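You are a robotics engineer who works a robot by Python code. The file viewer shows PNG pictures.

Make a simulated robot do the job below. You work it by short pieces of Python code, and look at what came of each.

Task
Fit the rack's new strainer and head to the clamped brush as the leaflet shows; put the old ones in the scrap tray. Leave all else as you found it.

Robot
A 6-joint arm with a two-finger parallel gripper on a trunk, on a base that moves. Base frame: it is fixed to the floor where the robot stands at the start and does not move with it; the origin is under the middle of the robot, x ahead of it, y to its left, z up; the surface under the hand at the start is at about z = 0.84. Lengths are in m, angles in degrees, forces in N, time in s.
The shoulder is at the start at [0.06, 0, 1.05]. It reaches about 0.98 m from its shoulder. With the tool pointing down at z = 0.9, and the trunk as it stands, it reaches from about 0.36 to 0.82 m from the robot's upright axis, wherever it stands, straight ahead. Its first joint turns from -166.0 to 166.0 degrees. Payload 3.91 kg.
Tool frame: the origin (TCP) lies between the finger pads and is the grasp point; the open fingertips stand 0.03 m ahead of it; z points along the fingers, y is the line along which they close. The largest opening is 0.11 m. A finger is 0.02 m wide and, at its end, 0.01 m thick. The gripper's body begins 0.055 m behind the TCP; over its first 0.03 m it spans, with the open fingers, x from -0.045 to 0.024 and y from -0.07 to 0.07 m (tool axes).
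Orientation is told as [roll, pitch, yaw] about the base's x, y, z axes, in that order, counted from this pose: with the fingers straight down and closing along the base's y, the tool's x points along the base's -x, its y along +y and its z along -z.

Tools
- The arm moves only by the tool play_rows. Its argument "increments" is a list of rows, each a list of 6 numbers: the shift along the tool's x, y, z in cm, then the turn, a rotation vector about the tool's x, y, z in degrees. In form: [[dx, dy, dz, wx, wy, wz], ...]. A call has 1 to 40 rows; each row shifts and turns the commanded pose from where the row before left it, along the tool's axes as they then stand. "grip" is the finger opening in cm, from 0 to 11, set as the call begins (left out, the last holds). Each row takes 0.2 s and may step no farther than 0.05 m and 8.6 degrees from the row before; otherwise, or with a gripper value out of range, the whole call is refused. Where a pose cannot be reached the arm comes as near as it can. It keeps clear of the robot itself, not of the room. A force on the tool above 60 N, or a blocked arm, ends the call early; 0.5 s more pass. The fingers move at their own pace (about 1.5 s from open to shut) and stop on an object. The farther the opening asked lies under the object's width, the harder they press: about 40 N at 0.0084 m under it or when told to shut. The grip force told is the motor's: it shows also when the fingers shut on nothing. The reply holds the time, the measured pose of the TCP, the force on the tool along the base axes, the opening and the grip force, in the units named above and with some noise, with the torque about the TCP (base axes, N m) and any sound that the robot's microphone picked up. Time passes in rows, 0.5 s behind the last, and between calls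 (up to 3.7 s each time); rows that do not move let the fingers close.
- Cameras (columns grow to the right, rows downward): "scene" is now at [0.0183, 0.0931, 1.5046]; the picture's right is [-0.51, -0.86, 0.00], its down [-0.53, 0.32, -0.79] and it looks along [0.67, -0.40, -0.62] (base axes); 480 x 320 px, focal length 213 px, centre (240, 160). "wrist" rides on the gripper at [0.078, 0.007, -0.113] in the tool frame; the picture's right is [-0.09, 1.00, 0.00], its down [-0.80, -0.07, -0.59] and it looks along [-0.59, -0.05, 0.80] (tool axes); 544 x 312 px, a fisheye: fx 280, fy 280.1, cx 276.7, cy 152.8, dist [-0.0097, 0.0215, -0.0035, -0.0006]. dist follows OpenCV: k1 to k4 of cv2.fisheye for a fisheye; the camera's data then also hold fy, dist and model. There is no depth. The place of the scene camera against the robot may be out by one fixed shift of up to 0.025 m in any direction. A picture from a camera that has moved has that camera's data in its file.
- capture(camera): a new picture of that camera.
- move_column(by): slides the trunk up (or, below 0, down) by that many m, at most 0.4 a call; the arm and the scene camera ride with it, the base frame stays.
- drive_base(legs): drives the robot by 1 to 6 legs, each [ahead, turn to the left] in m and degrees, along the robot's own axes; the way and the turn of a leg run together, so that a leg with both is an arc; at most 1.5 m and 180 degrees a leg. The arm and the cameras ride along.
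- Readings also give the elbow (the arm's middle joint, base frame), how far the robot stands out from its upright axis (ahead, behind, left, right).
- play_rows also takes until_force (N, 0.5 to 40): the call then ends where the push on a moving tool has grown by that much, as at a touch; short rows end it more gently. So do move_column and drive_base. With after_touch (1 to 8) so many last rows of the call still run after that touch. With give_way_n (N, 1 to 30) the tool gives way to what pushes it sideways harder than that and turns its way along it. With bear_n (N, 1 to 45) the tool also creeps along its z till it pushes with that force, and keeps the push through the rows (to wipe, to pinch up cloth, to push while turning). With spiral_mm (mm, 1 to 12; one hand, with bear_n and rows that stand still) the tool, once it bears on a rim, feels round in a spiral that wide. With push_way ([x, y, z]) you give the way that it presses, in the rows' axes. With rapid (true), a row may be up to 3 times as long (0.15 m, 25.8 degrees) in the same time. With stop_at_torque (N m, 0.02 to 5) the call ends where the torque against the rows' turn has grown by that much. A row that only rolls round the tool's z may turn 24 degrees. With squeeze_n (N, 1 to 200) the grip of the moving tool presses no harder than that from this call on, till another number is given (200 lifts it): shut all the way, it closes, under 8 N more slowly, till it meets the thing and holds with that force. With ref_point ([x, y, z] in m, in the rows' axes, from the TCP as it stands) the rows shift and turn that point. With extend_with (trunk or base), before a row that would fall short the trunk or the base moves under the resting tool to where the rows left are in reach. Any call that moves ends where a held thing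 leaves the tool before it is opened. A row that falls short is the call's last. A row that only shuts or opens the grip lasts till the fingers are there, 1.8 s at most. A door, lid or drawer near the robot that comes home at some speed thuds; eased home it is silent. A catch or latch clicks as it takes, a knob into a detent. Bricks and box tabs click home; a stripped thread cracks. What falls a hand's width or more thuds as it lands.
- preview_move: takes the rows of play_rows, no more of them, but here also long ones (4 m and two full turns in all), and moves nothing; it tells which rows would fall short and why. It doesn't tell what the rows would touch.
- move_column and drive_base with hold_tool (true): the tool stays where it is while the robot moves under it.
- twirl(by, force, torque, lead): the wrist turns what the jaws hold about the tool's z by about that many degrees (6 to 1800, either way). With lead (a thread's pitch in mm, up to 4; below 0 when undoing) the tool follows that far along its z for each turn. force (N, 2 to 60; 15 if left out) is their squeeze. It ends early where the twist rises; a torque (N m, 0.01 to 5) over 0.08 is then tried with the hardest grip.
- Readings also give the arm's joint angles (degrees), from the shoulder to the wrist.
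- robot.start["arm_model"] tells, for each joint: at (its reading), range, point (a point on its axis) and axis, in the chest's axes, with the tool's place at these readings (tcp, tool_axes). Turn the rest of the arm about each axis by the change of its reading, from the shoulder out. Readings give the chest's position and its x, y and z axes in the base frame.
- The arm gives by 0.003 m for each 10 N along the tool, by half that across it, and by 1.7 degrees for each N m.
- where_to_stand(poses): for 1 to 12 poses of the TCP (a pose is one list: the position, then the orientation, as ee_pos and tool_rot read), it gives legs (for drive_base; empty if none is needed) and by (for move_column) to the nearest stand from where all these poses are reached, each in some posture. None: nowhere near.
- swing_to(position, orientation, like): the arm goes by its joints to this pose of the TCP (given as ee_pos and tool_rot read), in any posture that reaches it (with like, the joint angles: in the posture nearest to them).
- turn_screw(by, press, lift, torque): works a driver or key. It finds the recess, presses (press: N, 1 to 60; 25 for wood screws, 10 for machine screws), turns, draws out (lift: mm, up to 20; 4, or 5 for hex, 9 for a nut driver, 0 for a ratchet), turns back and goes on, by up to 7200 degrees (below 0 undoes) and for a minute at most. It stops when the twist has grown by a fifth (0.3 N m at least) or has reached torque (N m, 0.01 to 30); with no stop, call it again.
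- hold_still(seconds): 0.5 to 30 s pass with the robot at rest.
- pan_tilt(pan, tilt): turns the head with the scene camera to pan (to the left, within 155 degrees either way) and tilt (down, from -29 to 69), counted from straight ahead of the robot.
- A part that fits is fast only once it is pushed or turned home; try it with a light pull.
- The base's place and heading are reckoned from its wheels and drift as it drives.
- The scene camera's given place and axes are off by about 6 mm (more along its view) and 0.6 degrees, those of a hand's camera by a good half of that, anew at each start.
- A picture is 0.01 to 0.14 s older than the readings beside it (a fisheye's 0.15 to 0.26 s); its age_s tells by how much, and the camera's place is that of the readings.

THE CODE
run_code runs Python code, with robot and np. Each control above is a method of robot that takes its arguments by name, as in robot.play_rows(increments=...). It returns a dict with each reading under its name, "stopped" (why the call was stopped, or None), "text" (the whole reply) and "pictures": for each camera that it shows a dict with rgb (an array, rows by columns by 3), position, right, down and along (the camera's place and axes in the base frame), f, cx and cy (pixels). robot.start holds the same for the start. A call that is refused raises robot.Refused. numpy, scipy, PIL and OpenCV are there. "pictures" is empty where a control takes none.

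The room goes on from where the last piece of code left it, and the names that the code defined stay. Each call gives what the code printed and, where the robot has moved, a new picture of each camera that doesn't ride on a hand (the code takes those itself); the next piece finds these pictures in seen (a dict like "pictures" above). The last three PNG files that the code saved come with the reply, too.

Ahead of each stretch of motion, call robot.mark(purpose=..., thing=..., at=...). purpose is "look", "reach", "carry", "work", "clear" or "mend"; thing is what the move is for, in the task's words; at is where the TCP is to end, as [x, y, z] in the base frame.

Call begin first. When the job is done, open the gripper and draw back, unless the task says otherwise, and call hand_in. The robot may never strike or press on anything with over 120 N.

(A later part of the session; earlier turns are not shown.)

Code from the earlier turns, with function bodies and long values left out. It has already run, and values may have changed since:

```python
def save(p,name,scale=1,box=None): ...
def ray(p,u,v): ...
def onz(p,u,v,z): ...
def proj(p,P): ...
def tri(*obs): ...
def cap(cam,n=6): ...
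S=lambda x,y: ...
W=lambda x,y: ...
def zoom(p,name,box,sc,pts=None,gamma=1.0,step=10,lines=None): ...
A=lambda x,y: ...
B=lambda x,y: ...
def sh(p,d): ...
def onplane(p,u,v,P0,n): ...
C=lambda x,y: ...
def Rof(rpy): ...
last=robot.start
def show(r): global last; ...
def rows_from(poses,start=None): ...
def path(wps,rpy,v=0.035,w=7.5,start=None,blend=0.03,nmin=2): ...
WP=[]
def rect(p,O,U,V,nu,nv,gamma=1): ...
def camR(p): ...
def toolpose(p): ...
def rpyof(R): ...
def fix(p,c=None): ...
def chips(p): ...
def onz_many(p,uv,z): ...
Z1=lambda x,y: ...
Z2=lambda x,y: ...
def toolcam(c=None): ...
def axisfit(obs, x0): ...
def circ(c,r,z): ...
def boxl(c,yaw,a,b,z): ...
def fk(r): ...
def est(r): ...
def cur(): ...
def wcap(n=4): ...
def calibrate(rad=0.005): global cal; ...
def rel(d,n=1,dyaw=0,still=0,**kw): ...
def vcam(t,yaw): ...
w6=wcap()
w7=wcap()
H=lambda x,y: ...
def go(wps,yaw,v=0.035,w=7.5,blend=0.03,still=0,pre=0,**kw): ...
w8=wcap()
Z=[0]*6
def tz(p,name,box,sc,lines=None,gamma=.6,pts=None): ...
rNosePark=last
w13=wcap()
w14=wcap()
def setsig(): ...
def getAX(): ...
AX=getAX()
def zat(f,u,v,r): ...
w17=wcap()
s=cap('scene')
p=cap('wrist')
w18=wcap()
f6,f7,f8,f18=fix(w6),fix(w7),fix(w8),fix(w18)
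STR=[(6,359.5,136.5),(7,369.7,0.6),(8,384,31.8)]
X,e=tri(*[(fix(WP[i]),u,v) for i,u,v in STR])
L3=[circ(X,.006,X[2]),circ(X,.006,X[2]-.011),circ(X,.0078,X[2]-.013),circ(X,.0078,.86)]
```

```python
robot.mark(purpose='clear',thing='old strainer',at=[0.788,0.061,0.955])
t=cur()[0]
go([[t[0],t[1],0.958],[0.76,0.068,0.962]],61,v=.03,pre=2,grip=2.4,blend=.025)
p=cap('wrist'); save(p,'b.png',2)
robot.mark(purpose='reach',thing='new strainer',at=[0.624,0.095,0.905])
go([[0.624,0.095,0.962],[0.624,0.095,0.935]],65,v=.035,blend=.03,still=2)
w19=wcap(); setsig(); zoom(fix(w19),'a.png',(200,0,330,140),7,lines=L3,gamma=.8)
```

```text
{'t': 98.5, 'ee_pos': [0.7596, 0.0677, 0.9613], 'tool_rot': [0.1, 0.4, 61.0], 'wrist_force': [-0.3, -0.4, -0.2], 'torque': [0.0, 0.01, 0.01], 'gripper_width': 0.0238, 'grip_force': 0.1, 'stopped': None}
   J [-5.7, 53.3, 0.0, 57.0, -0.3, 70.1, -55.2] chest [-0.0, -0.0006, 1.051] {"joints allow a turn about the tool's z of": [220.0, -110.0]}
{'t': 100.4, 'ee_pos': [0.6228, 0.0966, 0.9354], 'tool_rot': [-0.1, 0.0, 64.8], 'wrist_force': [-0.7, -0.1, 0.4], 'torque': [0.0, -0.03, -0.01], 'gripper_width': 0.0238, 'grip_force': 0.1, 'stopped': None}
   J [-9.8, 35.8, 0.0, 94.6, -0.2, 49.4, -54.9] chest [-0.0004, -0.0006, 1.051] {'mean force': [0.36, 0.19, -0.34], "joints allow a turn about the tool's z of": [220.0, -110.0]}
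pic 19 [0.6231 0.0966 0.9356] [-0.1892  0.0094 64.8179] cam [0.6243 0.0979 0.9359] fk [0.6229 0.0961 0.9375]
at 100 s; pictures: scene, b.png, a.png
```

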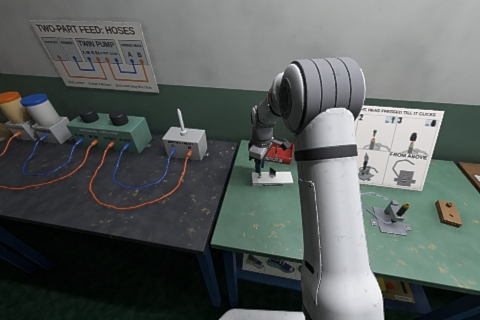

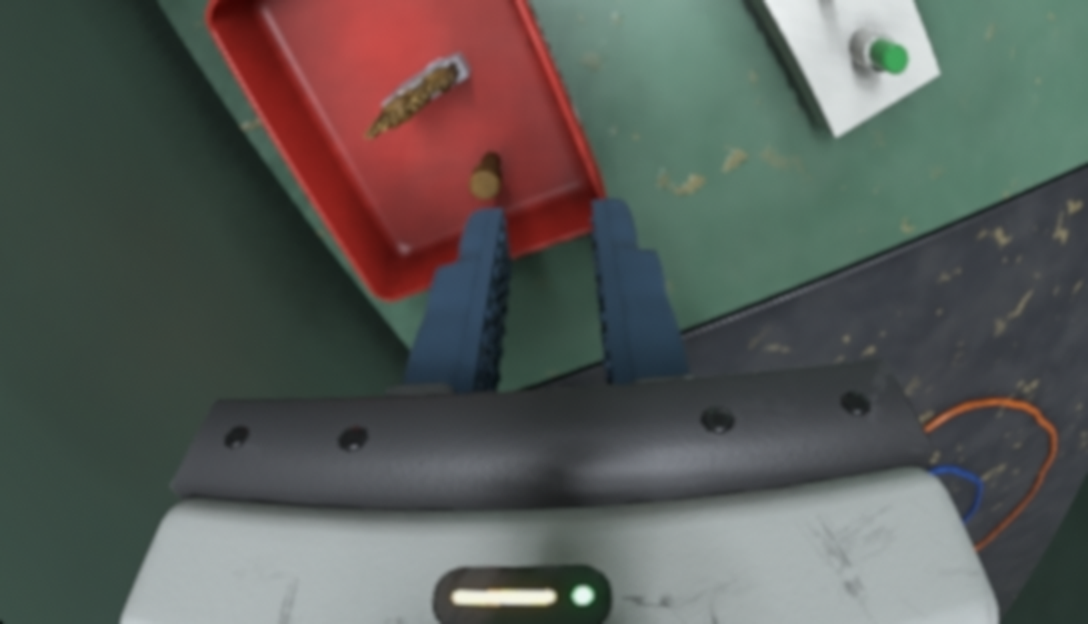

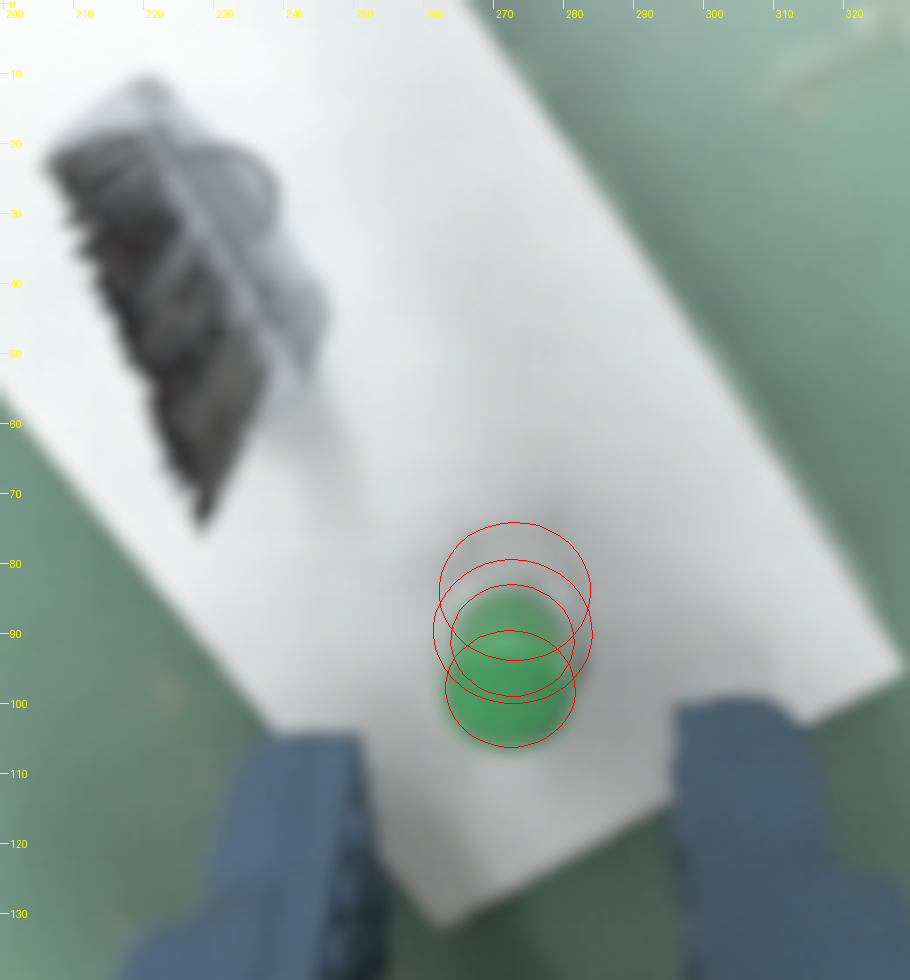

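```python
STR+=[(18,531.2,45.3),(19,272.2,98.8)]
XS,e=tri(*[(fix(WP[i]),u,v) for i,u,v in STR]); print(XS,e)
go([[XS[0],XS[1],XS[2]+.0214]],65,v=.016,still=2,grip=2.0)
w20=wcap(); setsig()
LS=[circ([0,0],.006,w20['tcp'][2]-XS[2]),circ([0,0],.006,w20['tcp'][2]-XS[2]+.0105)]
tz(w20,'a.png',(240,80,310,145),12,LS)
```

```text
[0.6242 0.0948 0.8838] [0.0005561718561196808, 0.0002335564226729092, 0.000584003557015015, 6.99042921663904e-05, 0.000369324793382514]
{'t': 101.3, 'ee_pos': [0.6251, 0.0961, 0.9062], 'tool_rot': [-0.1, 0.1, 65.3], 'wrist_force': [0.6, 0.7, -0.4], 'torque': [-0.01, 0.01, -0.02], 'gripper_width': 0.0197, 'grip_force': 0.1, 'stopped': None}
   J [-9.7, 38.6, 0.0, 95.1, -0.2, 46.2, -55.5] chest [-0.0002, -0.0007, 1.051] {'mean force': [0.29, 0.15, -0.06], "joints allow a turn about the tool's z of": [220.0, -110.0]}
pic 20 [0.625  0.0958 0.9057] [-0.137   0.0811 65.3229] cam [0.6256 0.0964 0.9054] fk [0.6247 0.0953 0.9069]
at 101 s; pictures: scene, a.png
```

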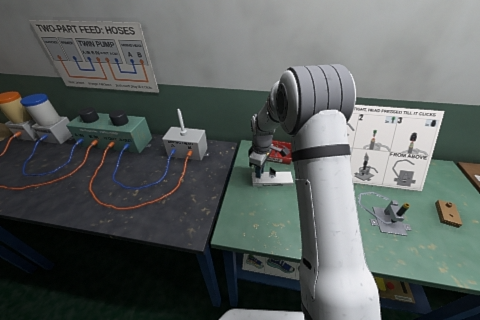

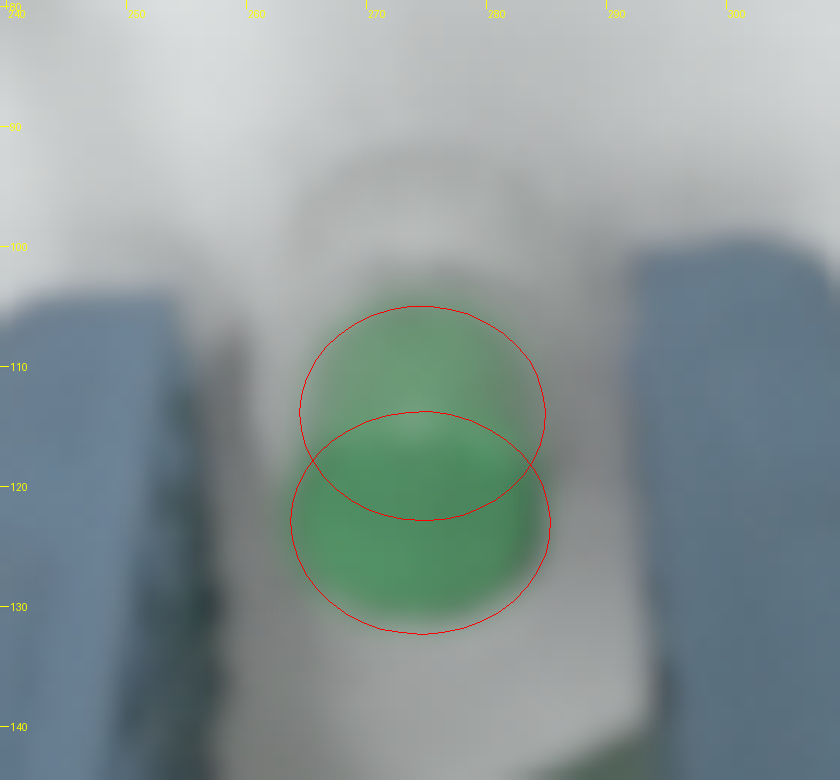

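```python
r=show(robot.play_rows(increments=[[.07,-.02,.04,0,0,0],Z,Z,Z,Z],grip=0,squeeze_n=18))
p=cap('wrist'); tz(p,'b.png',(240,80,310,145),12,LS)
if 0.009<r['gripper_width']<0.0125:
    robot.mark(purpose='carry',thing='new strainer',at=[0.439,-0.340,0.983])
    rel([0,0,.036],8,still=1,until_force=10)
    w21=wcap(); setsig(); tz(w21,'a.png',(240,60,310,145),12,LS+[circ([0,0],.0035,.0525)])
```

```text
{'t': 103.1, 'ee_pos': [0.6247, 0.0948, 0.9056], 'tool_rot': [-0.1, 0.1, 65.3], 'wrist_force': [0.3, -0.2, 1.1], 'torque': [0.01, 0.01, 0.02], 'gripper_width': 0.0108, 'grip_force': 18.4, 'stopped': None}
   J [-9.6, 38.5, 0.0, 95.2, -0.2, 46.3, -55.6] chest [-0.0001, -0.0007, 1.051] {'mean force': [-0.25, 0.11, 0.59], "joints allow a turn about the tool's z of": [220.0, -110.0]}
{'t': 105.2, 'ee_pos': [0.626, 0.092, 0.9419], 'tool_rot': [-0.1, 0.1, 65.3], 'wrist_force': [-0.1, -0.7, 0.0], 'torque': [0.0, 0.0, 0.01], 'gripper_width': 0.0108, 'grip_force': 18.2, 'stopped': None}
   J [-9.4, 35.6, 0.0, 94.0, -0.2, 50.3, -55.8] chest [-0.0001, -0.0007, 1.051] {"joints allow a turn about the tool's z of": [220.0, -110.0]}
pic 21 [0.6257 0.0925 0.9414] [-0.14    0.0864 65.3165] cam [0.6256 0.0943 0.941 ] fk [0.6254 0.0923 0.9427]
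at 105 s; pictures: scene, b.png, a.png
```

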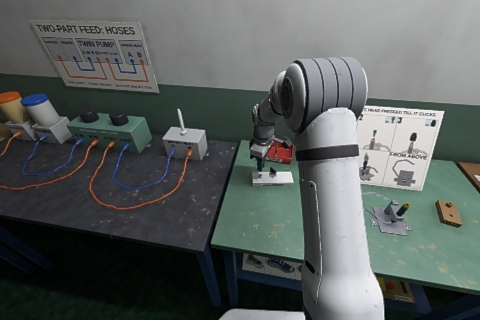

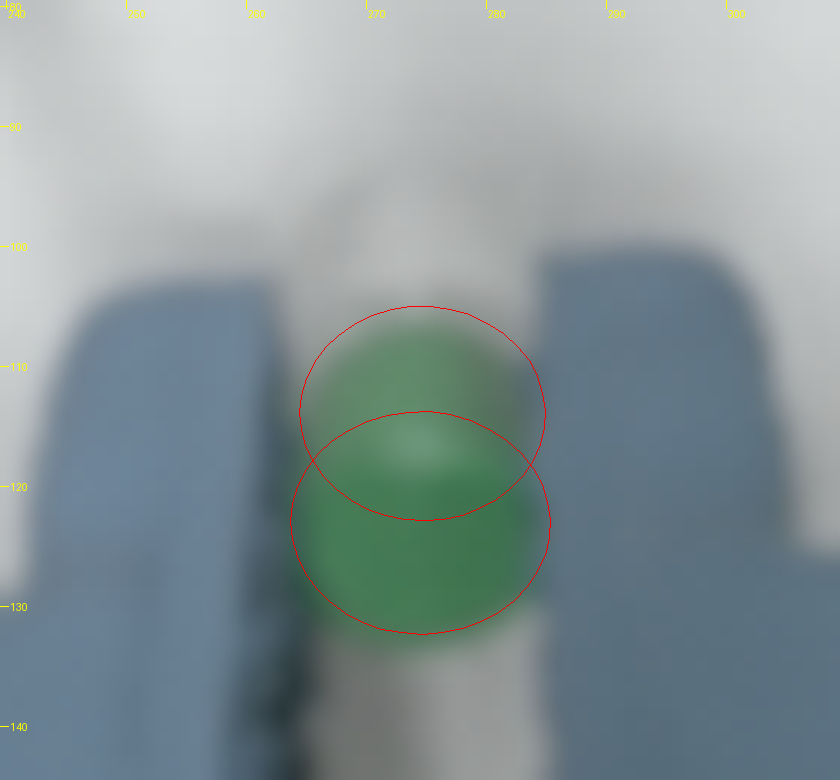

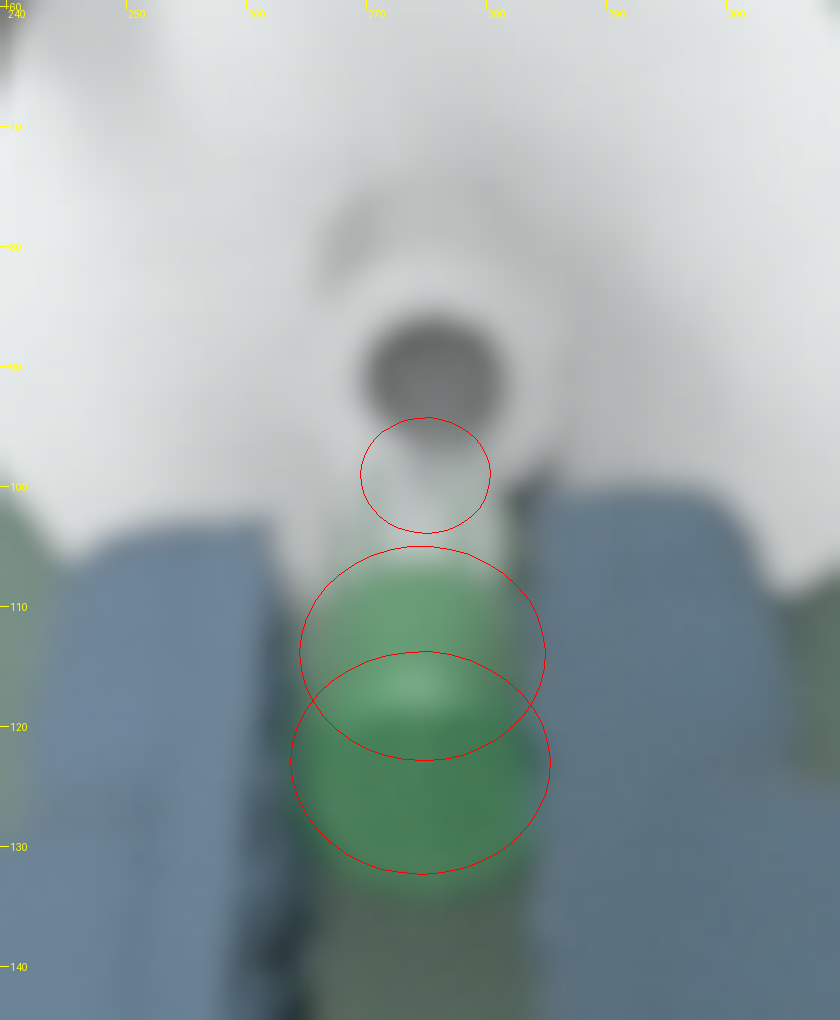

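```python
go([[0.618,0.088,1.0],[0.439,-0.3405,1.04],[0.439,-0.3405,1.016]],65,v=.042,blend=.035,still=2)
w22=wcap(); setsig()
zt=w22['tcp'][2]-.951
tz(w22,'a.png',(245,50,305,140),12,[circ([0,0],.0035,.0525),circ([0,0],.0078,zt),circ([0,0],.0038,zt)],gamma=.8)
tz(w22,'b.png',(245,50,305,140),12,None,gamma=.8)
```

```text
{'t': 108.8, 'ee_pos': [0.4359, -0.342, 1.014], 'tool_rot': [0.1, -0.3, 65.2], 'wrist_force': [-0.3, 0.4, -0.4], 'torque': [0.04, 0.02, -0.02], 'gripper_width': 0.0108, 'grip_force': 18.4, 'stopped': None}
   J [42.2, 22.2, 0.0, 103.6, 0.2, 54.5, -107.4] chest [-0.0002, -0.0006, 1.051] {'mean force': [-0.02, -0.11, -0.72], "joints allow a turn about the tool's z of": [280.0, -60.0]}
pic 22 [ 0.4361 -0.3412  1.0145] [ 0.1865 -0.2657 65.1298] cam [ 0.4374 -0.34    1.0151] fk [ 0.436  -0.3409  1.0165]
at 109 s; pictures: scene, a.png, b.png
```

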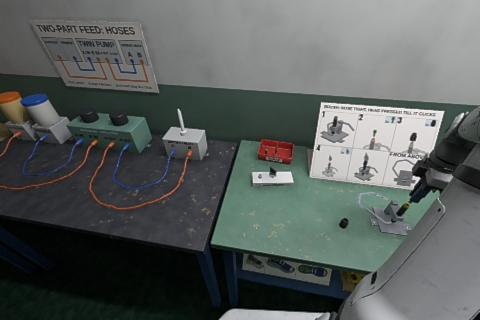

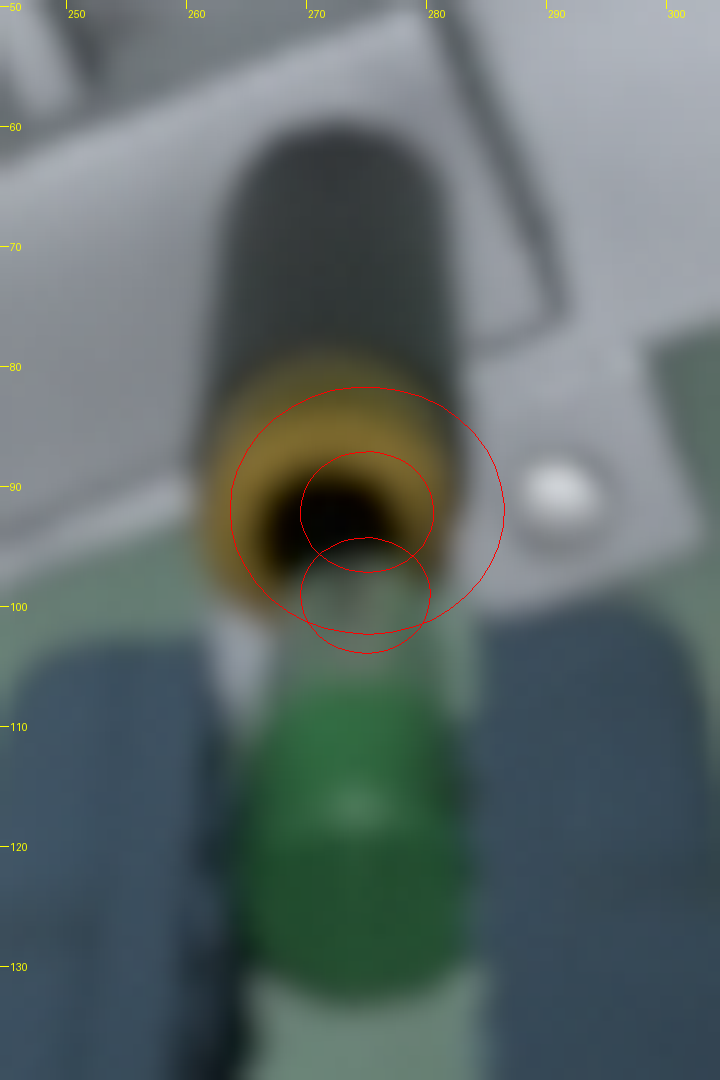

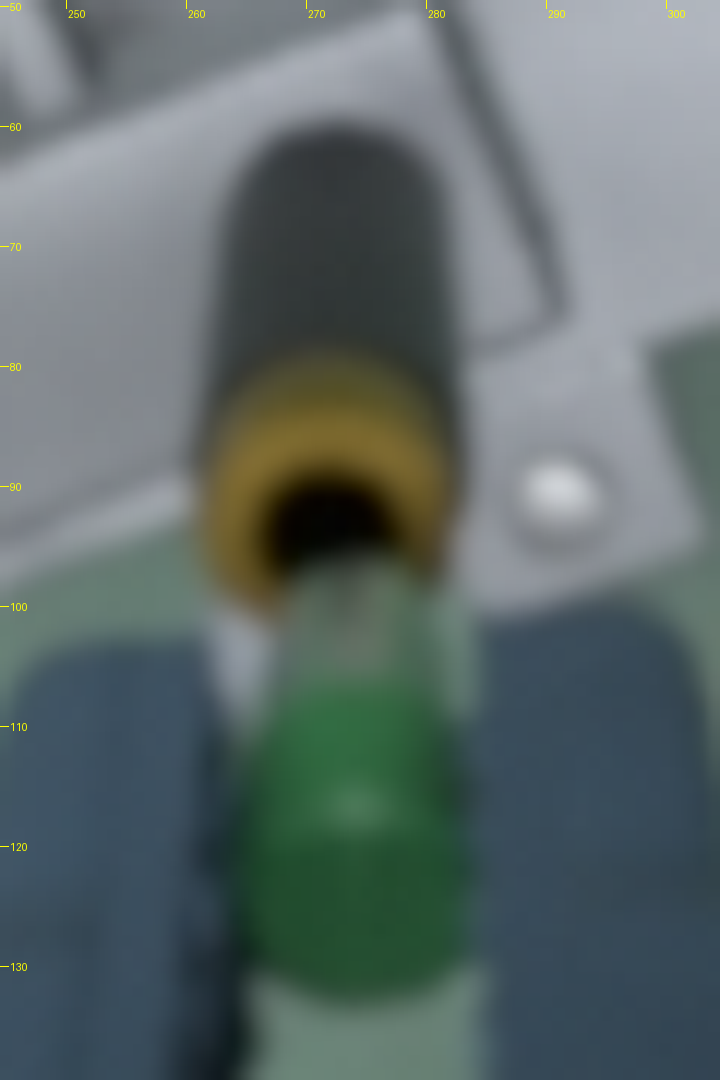

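```python
print(onz(toolcam(),271.8,93.6,zt))
show(robot.play_rows(increments=[[-.005,-.13,.4,0,0,0],[0,-.08,.35,0,0,0],Z,Z]))
w23=wcap(); setsig()
zt=w23['tcp'][2]-.951
tz(w23,'a.png',(245,60,305,140),12,[circ([-.0008,-.0002],.0035,.0525),circ([-.0008,-.0002],.0078,zt),circ([-.0008,-.0002],.0038,zt)],gamma=.8)
tz(w23,'b.png',(245,60,305,140),12,None,gamma=.8)
```

```text
[-0.0008 -0.0023  0.0635]
{'t': 109.7, 'ee_pos': [0.439, -0.3403, 1.0066], 'tool_rot': [0.1, -0.2, 65.2], 'wrist_force': [0.4, -0.5, -0.3], 'torque': [0.03, -0.03, -0.01], 'gripper_width': 0.0108, 'grip_force': 18.5, 'stopped': None}
   J [42.0, 23.0, 0.0, 103.7, 0.2, 53.6, -107.2] chest [-0.0002, -0.0007, 1.051] {'mean force': [-0.48, -0.36, -0.05], "joints allow a turn about the tool's z of": [280.0, -60.0]}
pic 23 [ 0.439  -0.3406  1.0069] [ 0.1874 -0.2241 65.1282] cam [ 0.4402 -0.3404  1.0074] fk [ 0.4386 -0.341   1.0088]
at 110 s; pictures: scene, a.png, b.png
```

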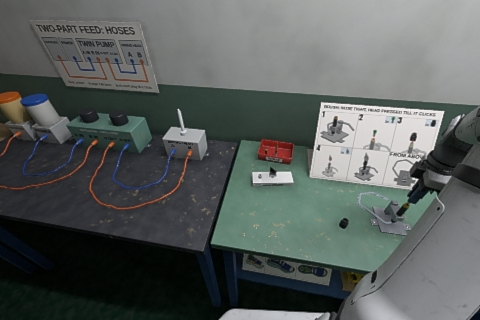

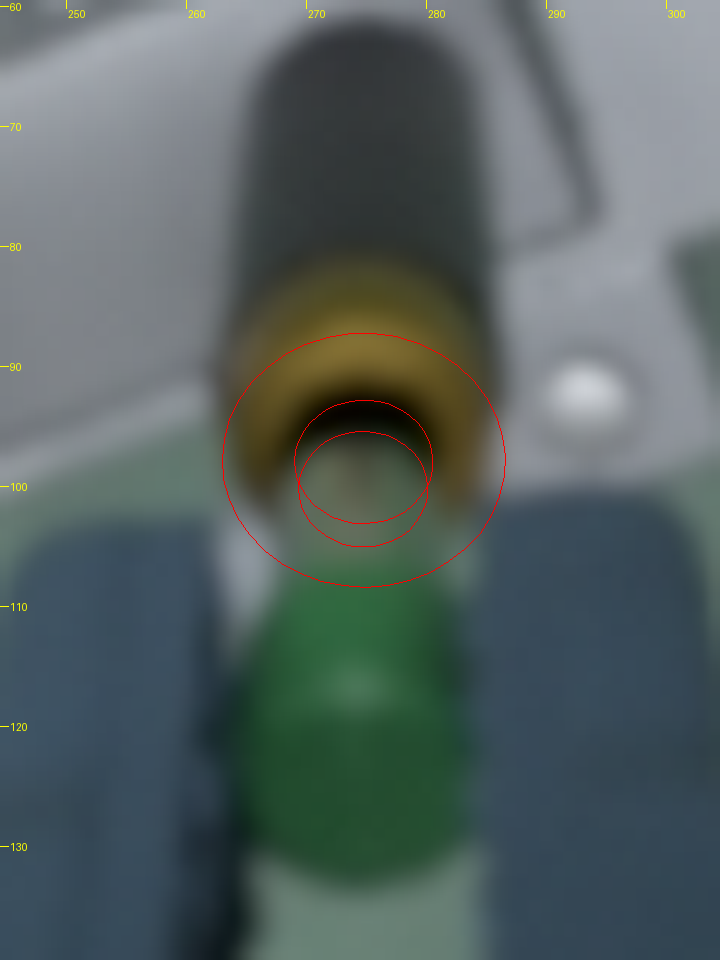

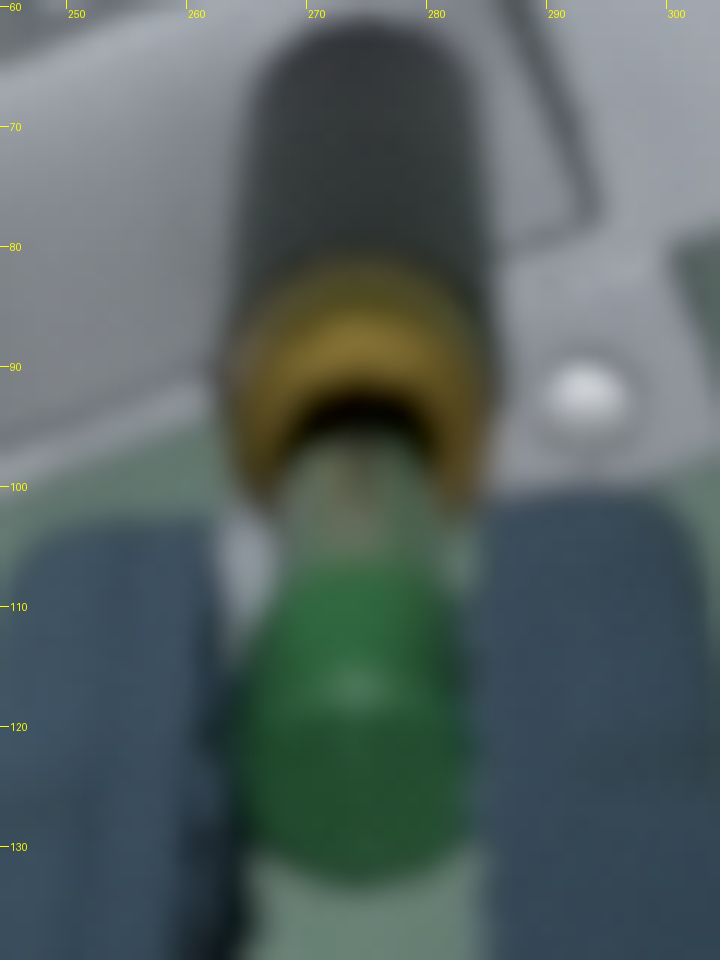

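```python
robot.mark(purpose='work',thing='new strainer',at=[0.439,-0.3406,0.983])
show(robot.play_rows(increments=[[.04,-.01,.12,0,0,0],[0,0,.2,0,0,0],[0,0,.2,0,0,0]]+[[0,0,.3,0,0,0]]*5+[[0,0,.15,0,0,0]]*5,until_force=4))
p=cap('wrist'); tz(p,'b.png',(245,60,305,140),12,None,gamma=.8); print(cur()[0])
```

```text
{'t': 112.8, 'ee_pos': [0.4407, -0.3399, 0.9835], 'tool_rot': [0.1, -0.2, 65.1], 'wrist_force': [-0.5, 0.1, 1.0], 'torque': [0.0, 0.04, 0.0], 'gripper_width': 0.0108, 'grip_force': 18.6, 'stopped': "stopped in row 13: the force on the tool changed by as much as was asked; the commanded pose now lies on the row's line, as far along as the tool got"}
   J [41.9, 24.9, 0.0, 105.0, 0.2, 50.4, -107.1] chest [-0.0003, -0.0007, 1.051] {"joints allow a turn about the tool's z of": [280.0, -60.0], 'stopped in row 13': "the force on the tool changed by as much as was asked; the commanded pose now lies on the row's line, as far along as the tool got"}
[ 0.4401 -0.3403  0.9833]
at 113 s; pictures: scene, b.png
```

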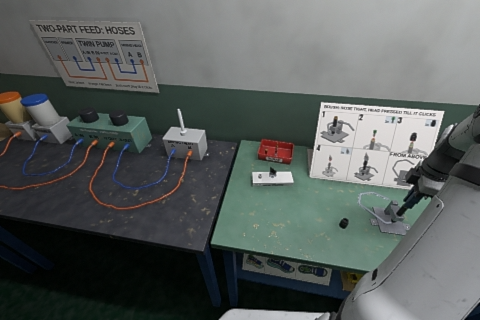

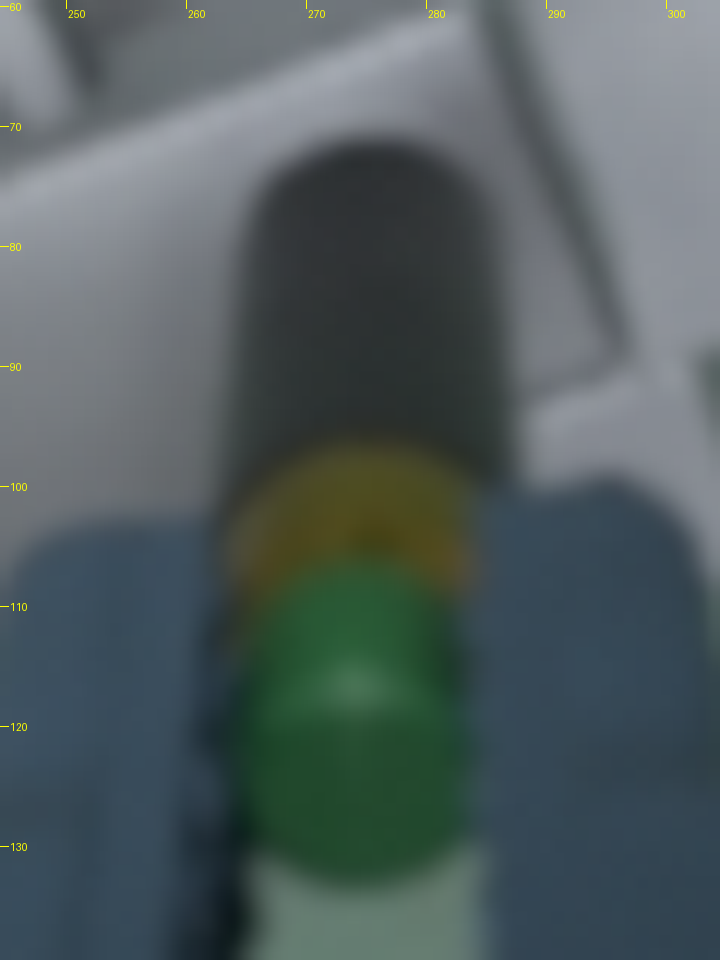

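```python
robot.mark(purpose='clear',thing='new strainer',at=[0.44,-0.34,1.022])
t=cur()[0]
go([[t[0],t[1],1.022]],65,v=.02,pre=2,grip=3.6,still=1)
w24=wcap(); setsig(); zoom(fix(w24),'a.png',(250,55,300,110),16,gamma=.7,lines=[circ(AX,.006,.962),circ(AX,.0078,.951)])
robot.mark(purpose='reach',thing='nose',at=[0.4296,-0.1817,0.873])
tp=est(rNosePark)[0]; print(tp)
go([[tp[0],tp[1]-.005,1.02],[tp[0],tp[1],0.925]],65,v=.035,blend=.06,still=2)
w25=wcap(); setsig(); zt=w25['tcp'][2]-tp[2]
tz(w25,'b.png',(240,55,310,130),12,[circ([0,0],.005,zt),circ([0,0],.009,zt)])
```

```text
{'t': 114.4, 'ee_pos': [0.4396, -0.3425, 1.0227], 'tool_rot': [0.0, -0.2, 65.1], 'wrist_force': [-0.6, -0.2, -0.1], 'torque': [0.01, -0.03, 0.01], 'gripper_width': 0.0359, 'grip_force': 0.1, 'stopped': None}
   J [42.1, 21.9, 0.0, 102.7, 0.2, 55.5, -107.3] chest [-0.0003, -0.0006, 1.051] {"joints allow a turn about the tool's z of": [280.0, -60.0]}
pic 24 [ 0.439  -0.342   1.0226] [ 0.0318 -0.1912 65.0919] cam [ 0.4391 -0.3404  1.0229] fk [ 0.4384 -0.342   1.0242]
[ 0.4298 -0.1816  0.8731]
{'t': 116.7, 'ee_pos': [0.43, -0.1783, 0.9249], 'tool_rot': [0.0, 0.1, 64.7], 'wrist_force': [-0.4, 0.0, 0.0], 'torque': [0.01, 0.0, 0.01], 'gripper_width': 0.0359, 'grip_force': 0.1, 'stopped': None}
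   J [25.7, 19.8, 0.0, 125.8, -0.1, 34.5, -90.3] chest [-0.0004, -0.0007, 1.051] {'mean force': [0.49, 0.63, -0.33], "joints allow a turn about the tool's z of": [260.0, -80.0]}
pic 25 [ 0.43   -0.1787  0.9243] [ 0.0635  0.0757 64.6895] cam [ 0.4308 -0.1785  0.9232] fk [ 0.4298 -0.1791  0.9258]
at 117 s; pictures: scene, a.png, b.png
```

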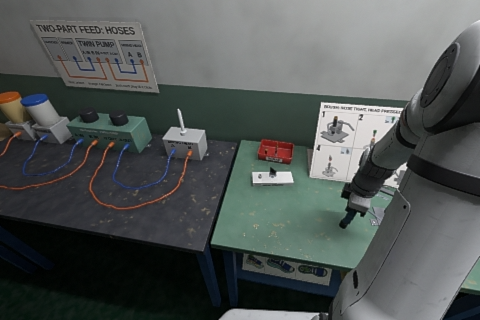

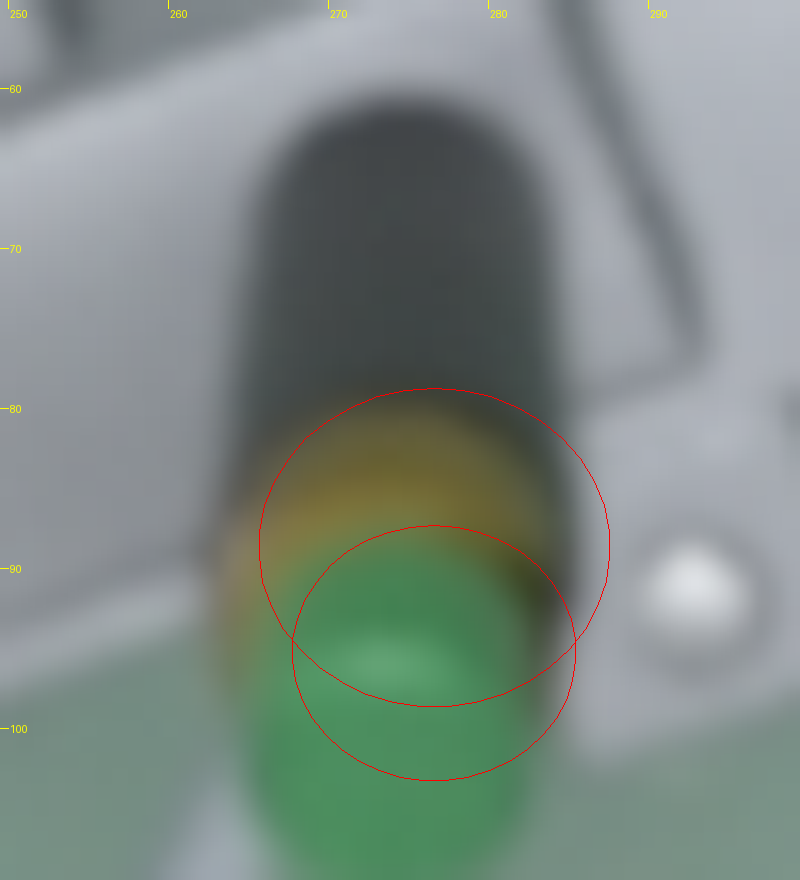

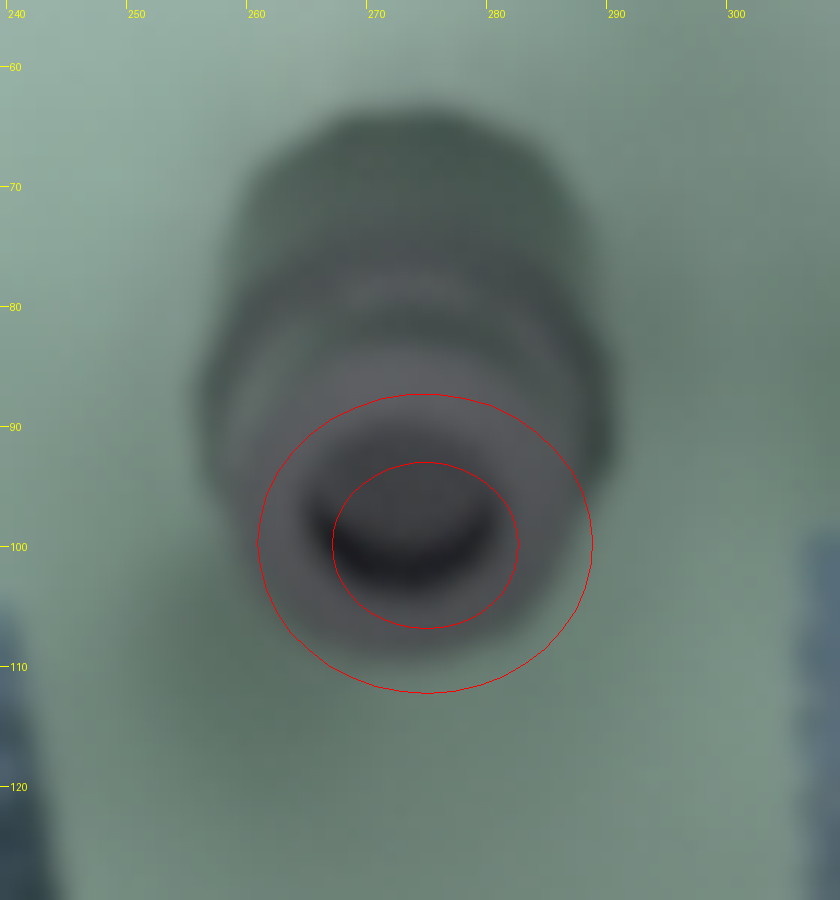

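```python
w24['sig']=[.001,.001,.003,.0015,.0015,.0015]; w13['sig']=w24['sig']; w18['sig']=w24['sig']; w21['sig']=w24['sig']
calibrate(); AX=getAX()
print(w24['tcp'],w24['tcp0'],w14['tcp'])
LL=[circ(AX,.006,.962),circ(AX,.006,.9515),circ(AX,.0075,.943)]
zoom(fix(w24),'a.png',(250,55,300,118),15,gamma=.7,lines=LL); zoom(fix(w14),'b.png',(250,48,300,111),15,gamma=.7,lines=LL)
```

```text
n 451 cal mm/mrad [  0.94   1.24   1.88   3.88  -7.65   2.11 838.45  -0.06   0.8   -0.37] sd [0.27 0.15 1.   0.66 0.84 0.93 1.04 0.09 0.13 0.95] med px 0.0831585022222825 max off [1.2561 1.6261 8.254  3.3303 1.1923 7.2475]
hole [ 0.4388 -0.3406  0.9755] axis [ 0.4388 -0.3401  0.0117]
[ 0.4378 -0.3419  1.0144] [ 0.439  -0.342   1.0226] [ 0.439  -0.3394  1.0245]
at 117 s; pictures: a.png, b.png
```

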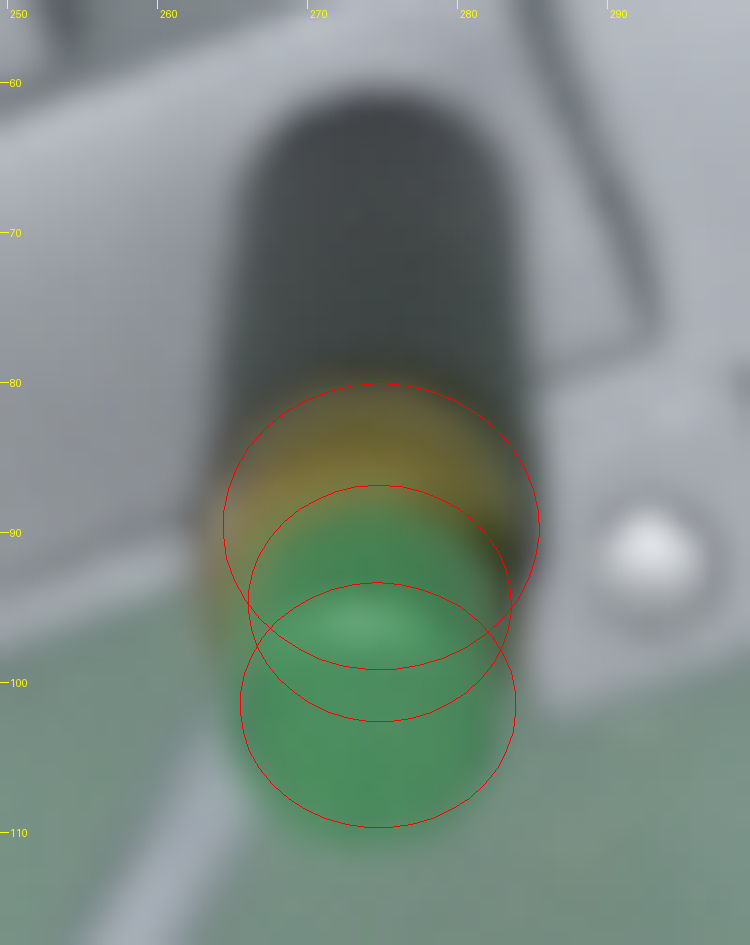

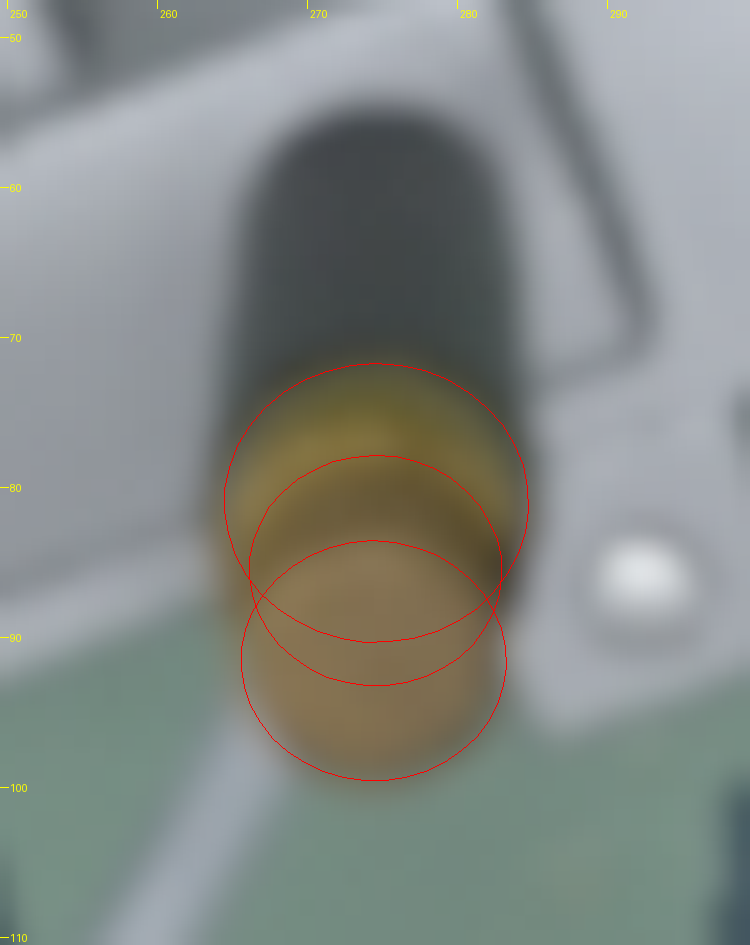

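```python
go([[0.430,-0.1815,0.895],[0.430,-0.1815,0.8738]],65,v=.018,still=2,grip=3.2)
w26=wcap(); setsig(); zt=w26['tcp'][2]-tp[2]
tz(w26,'b.png',(235,85,315,170),11,[circ([0,0],.005,zt),circ([0,0],.009,zt),circ([0,0],.0118,zt+.0345)])
```

```text
{'t': 118.2, 'ee_pos': [0.4325, -0.1818, 0.8709], 'tool_rot': [0.1, 0.1, 65.2], 'wrist_force': [0.2, -0.4, 0.0], 'torque': [-0.01, 0.01, 0.0], 'gripper_width': 0.0314, 'grip_force': 0.1, 'stopped': None}
   J [26.1, 26.8, 0.0, 126.5, -0.2, 26.8, -91.1] chest [-0.0001, -0.0008, 1.051] {'mean force': [0.29, 0.04, -0.12], "joints allow a turn about the tool's z of": [260.0, -80.0]}
pic 26 [ 0.4319 -0.1824  0.871 ] [ 0.1044  0.0948 65.1872] cam [ 0.432  -0.1818  0.8714] fk [ 0.4313 -0.1831  0.8726]
at 118 s; pictures: scene, b.png
```

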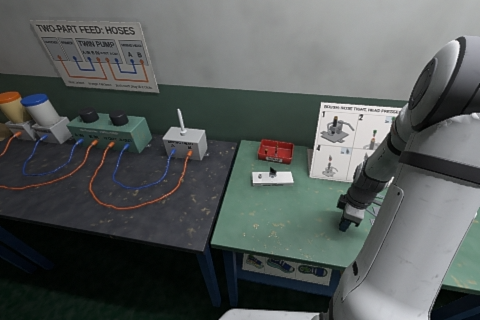

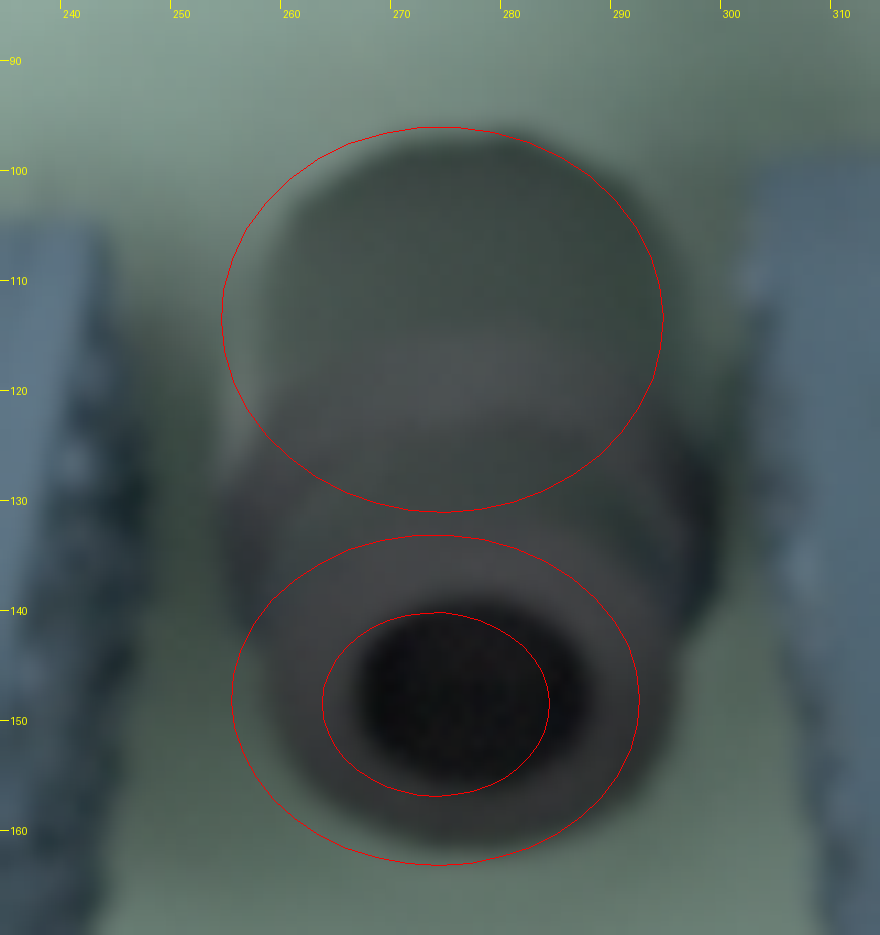

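```python
r=show(robot.play_rows(increments=[[.03,.13,-.14,0,0,0],Z,Z,Z,Z],grip=0,squeeze_n=30))
p=cap('wrist'); LN=[circ([0,0],.005,0),circ([0,0],.009,0),circ([0,0],.0118,.0345)]; tz(p,'b.png',(235,85,315,170),11,LN); print(cur()[0]); zGrip=cur()[0][2]
if 0.022<r['gripper_width']<0.026:
    robot.mark(purpose='carry',thing='nose',at=[0.439,-0.340,0.981])
    t=cur()[0]
    go([[t[0],t[1],1.03],[0.439,-0.3403,1.035],[0.439,-0.3403,1.015]],105,v=.035,blend=.05,still=2)
    w27=wcap(); setsig(); zt=w27['tcp'][2]
    tz(w27,'a.png',(235,50,315,170),9,LN+[circ([0,0],.0075,zt-.943),circ([0,0],.0075,zt-.900)])
```

```text
{'t': 119.3, 'ee_pos': [0.4305, -0.1822, 0.8743], 'tool_rot': [0.1, 0.1, 65.2], 'wrist_force': [-0.5, 0.8, 0.0], 'torque': [0.01, -0.01, 0.0], 'gripper_width': 0.0241, 'grip_force': 26.0, 'stopped': None}
   J [26.1, 26.5, 0.0, 126.6, -0.2, 27.0, -91.2] chest [-0.0002, -0.0007, 1.051] {'mean force': [0.28, -0.08, 0.14], "joints allow a turn about the tool's z of": [260.0, -80.0]}
[ 0.4305 -0.1825  0.8735]
{'t': 122.0, 'ee_pos': [0.4399, -0.3392, 1.016], 'tool_rot': [0.1, 0.0, 104.5], 'wrist_force': [0.4, 0.6, -0.7], 'torque': [-0.02, 0.02, -0.02], 'gripper_width': 0.0241, 'grip_force': 26.8, 'stopped': None}
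   J [41.9, 22.2, 0.0, 103.1, 0.0, 54.7, -146.4] chest [-0.0004, -0.0007, 1.051] {'mean force': [0.35, 0.11, -0.23], "joints allow a turn about the tool's z of": [320.0, -20.0]}
pic 27 [ 0.4396 -0.34    1.0168] [  0.0435  -0.0016 104.5   ] cam [ 0.4403 -0.3393  1.0169] fk [ 0.4392 -0.3412  1.0193]
at 122 s; pictures: scene, b.png, a.png
```

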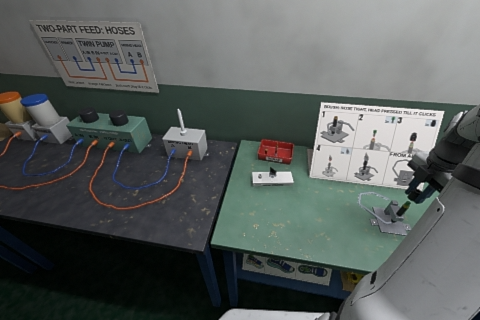

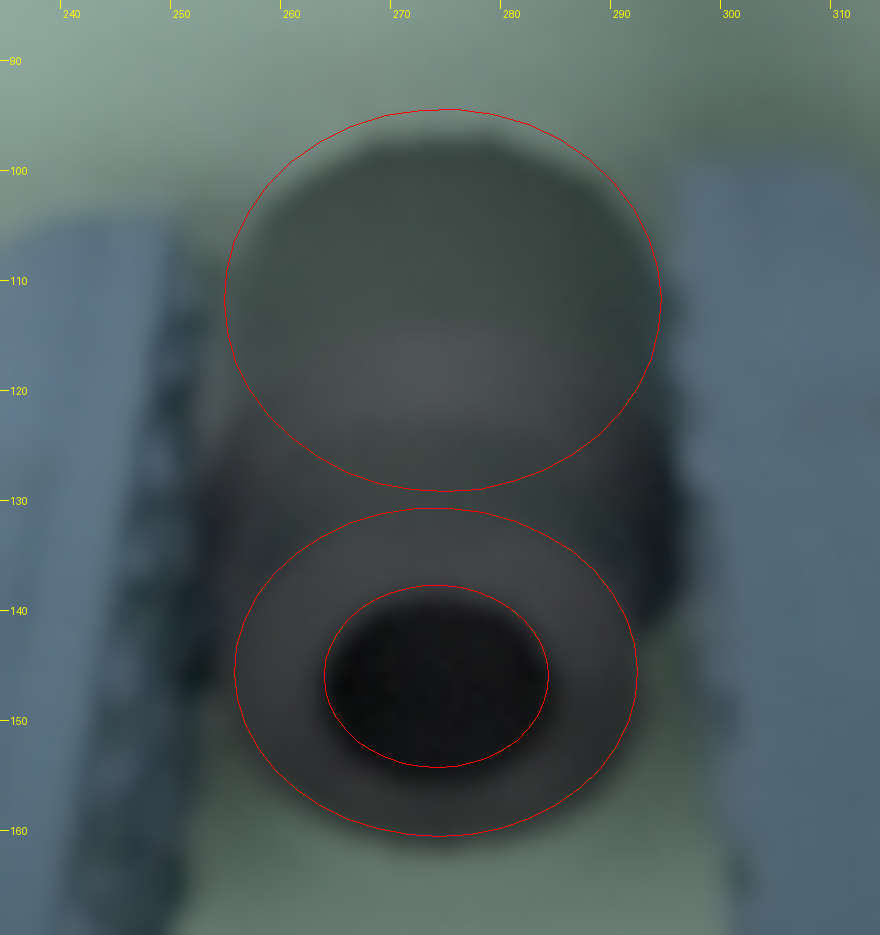

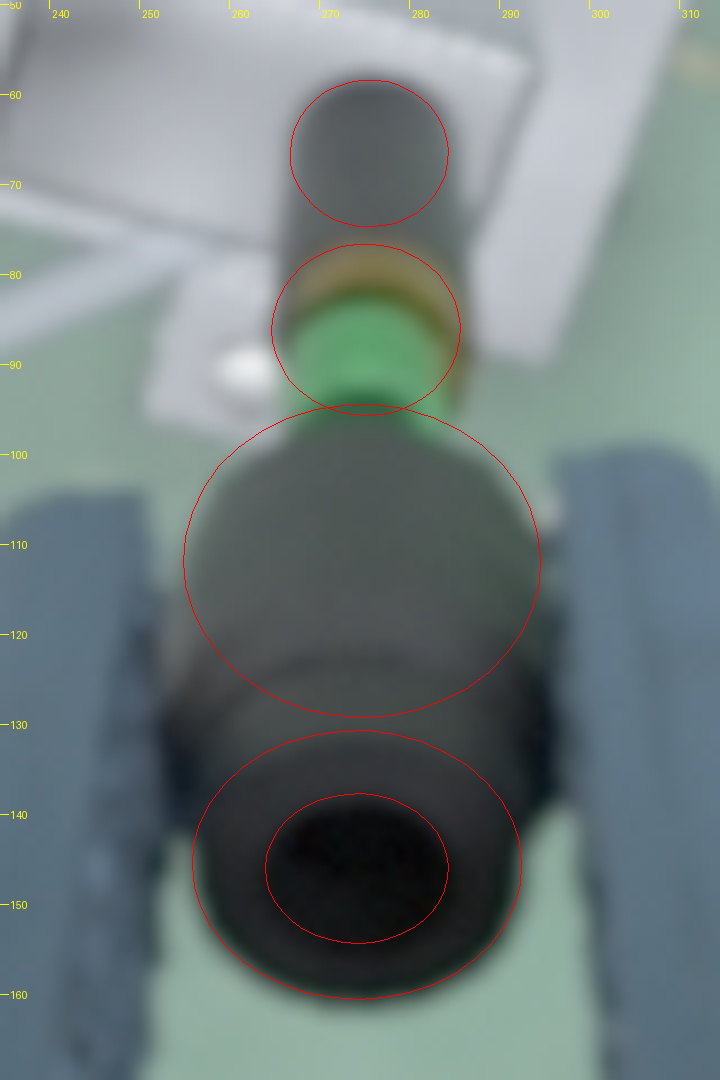

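```python
show(robot.play_rows(increments=[[.05,.03,.4,0,0,0]]+[[0,0,.45,0,0,0]]*5+[[0,0,.2,0,0,0]]*8,until_force=3))
p=cap('wrist'); tz(p,'b.png',(235,50,315,170),9,LN+[circ([0,0],.0075,cur()[0][2]-.900)]); print(cur()[0])
```

```text
{'t': 124.6, 'ee_pos': [0.4364, -0.3402, 0.9846], 'tool_rot': [0.1, 0.0, 104.5], 'wrist_force': [-0.7, 0.2, 1.3], 'torque': [-0.02, 0.05, 0.01], 'gripper_width': 0.0241, 'grip_force': 26.7, 'stopped': "stopped in row 10: the force on the tool changed by as much as was asked; the commanded pose now lies on the row's line, as far along as the tool got"}
   J [42.1, 24.4, 0.0, 105.4, 0.0, 50.3, -146.5] chest [-0.0003, -0.0007, 1.051] {"joints allow a turn about the tool's z of": [320.0, -20.0], 'stopped in row 10': "the force on the tool changed by as much as was asked; the commanded pose now lies on the row's line, as far along as the tool got"}
[ 0.4364 -0.3406  0.985 ]
at 125 s; pictures: scene, b.png
```

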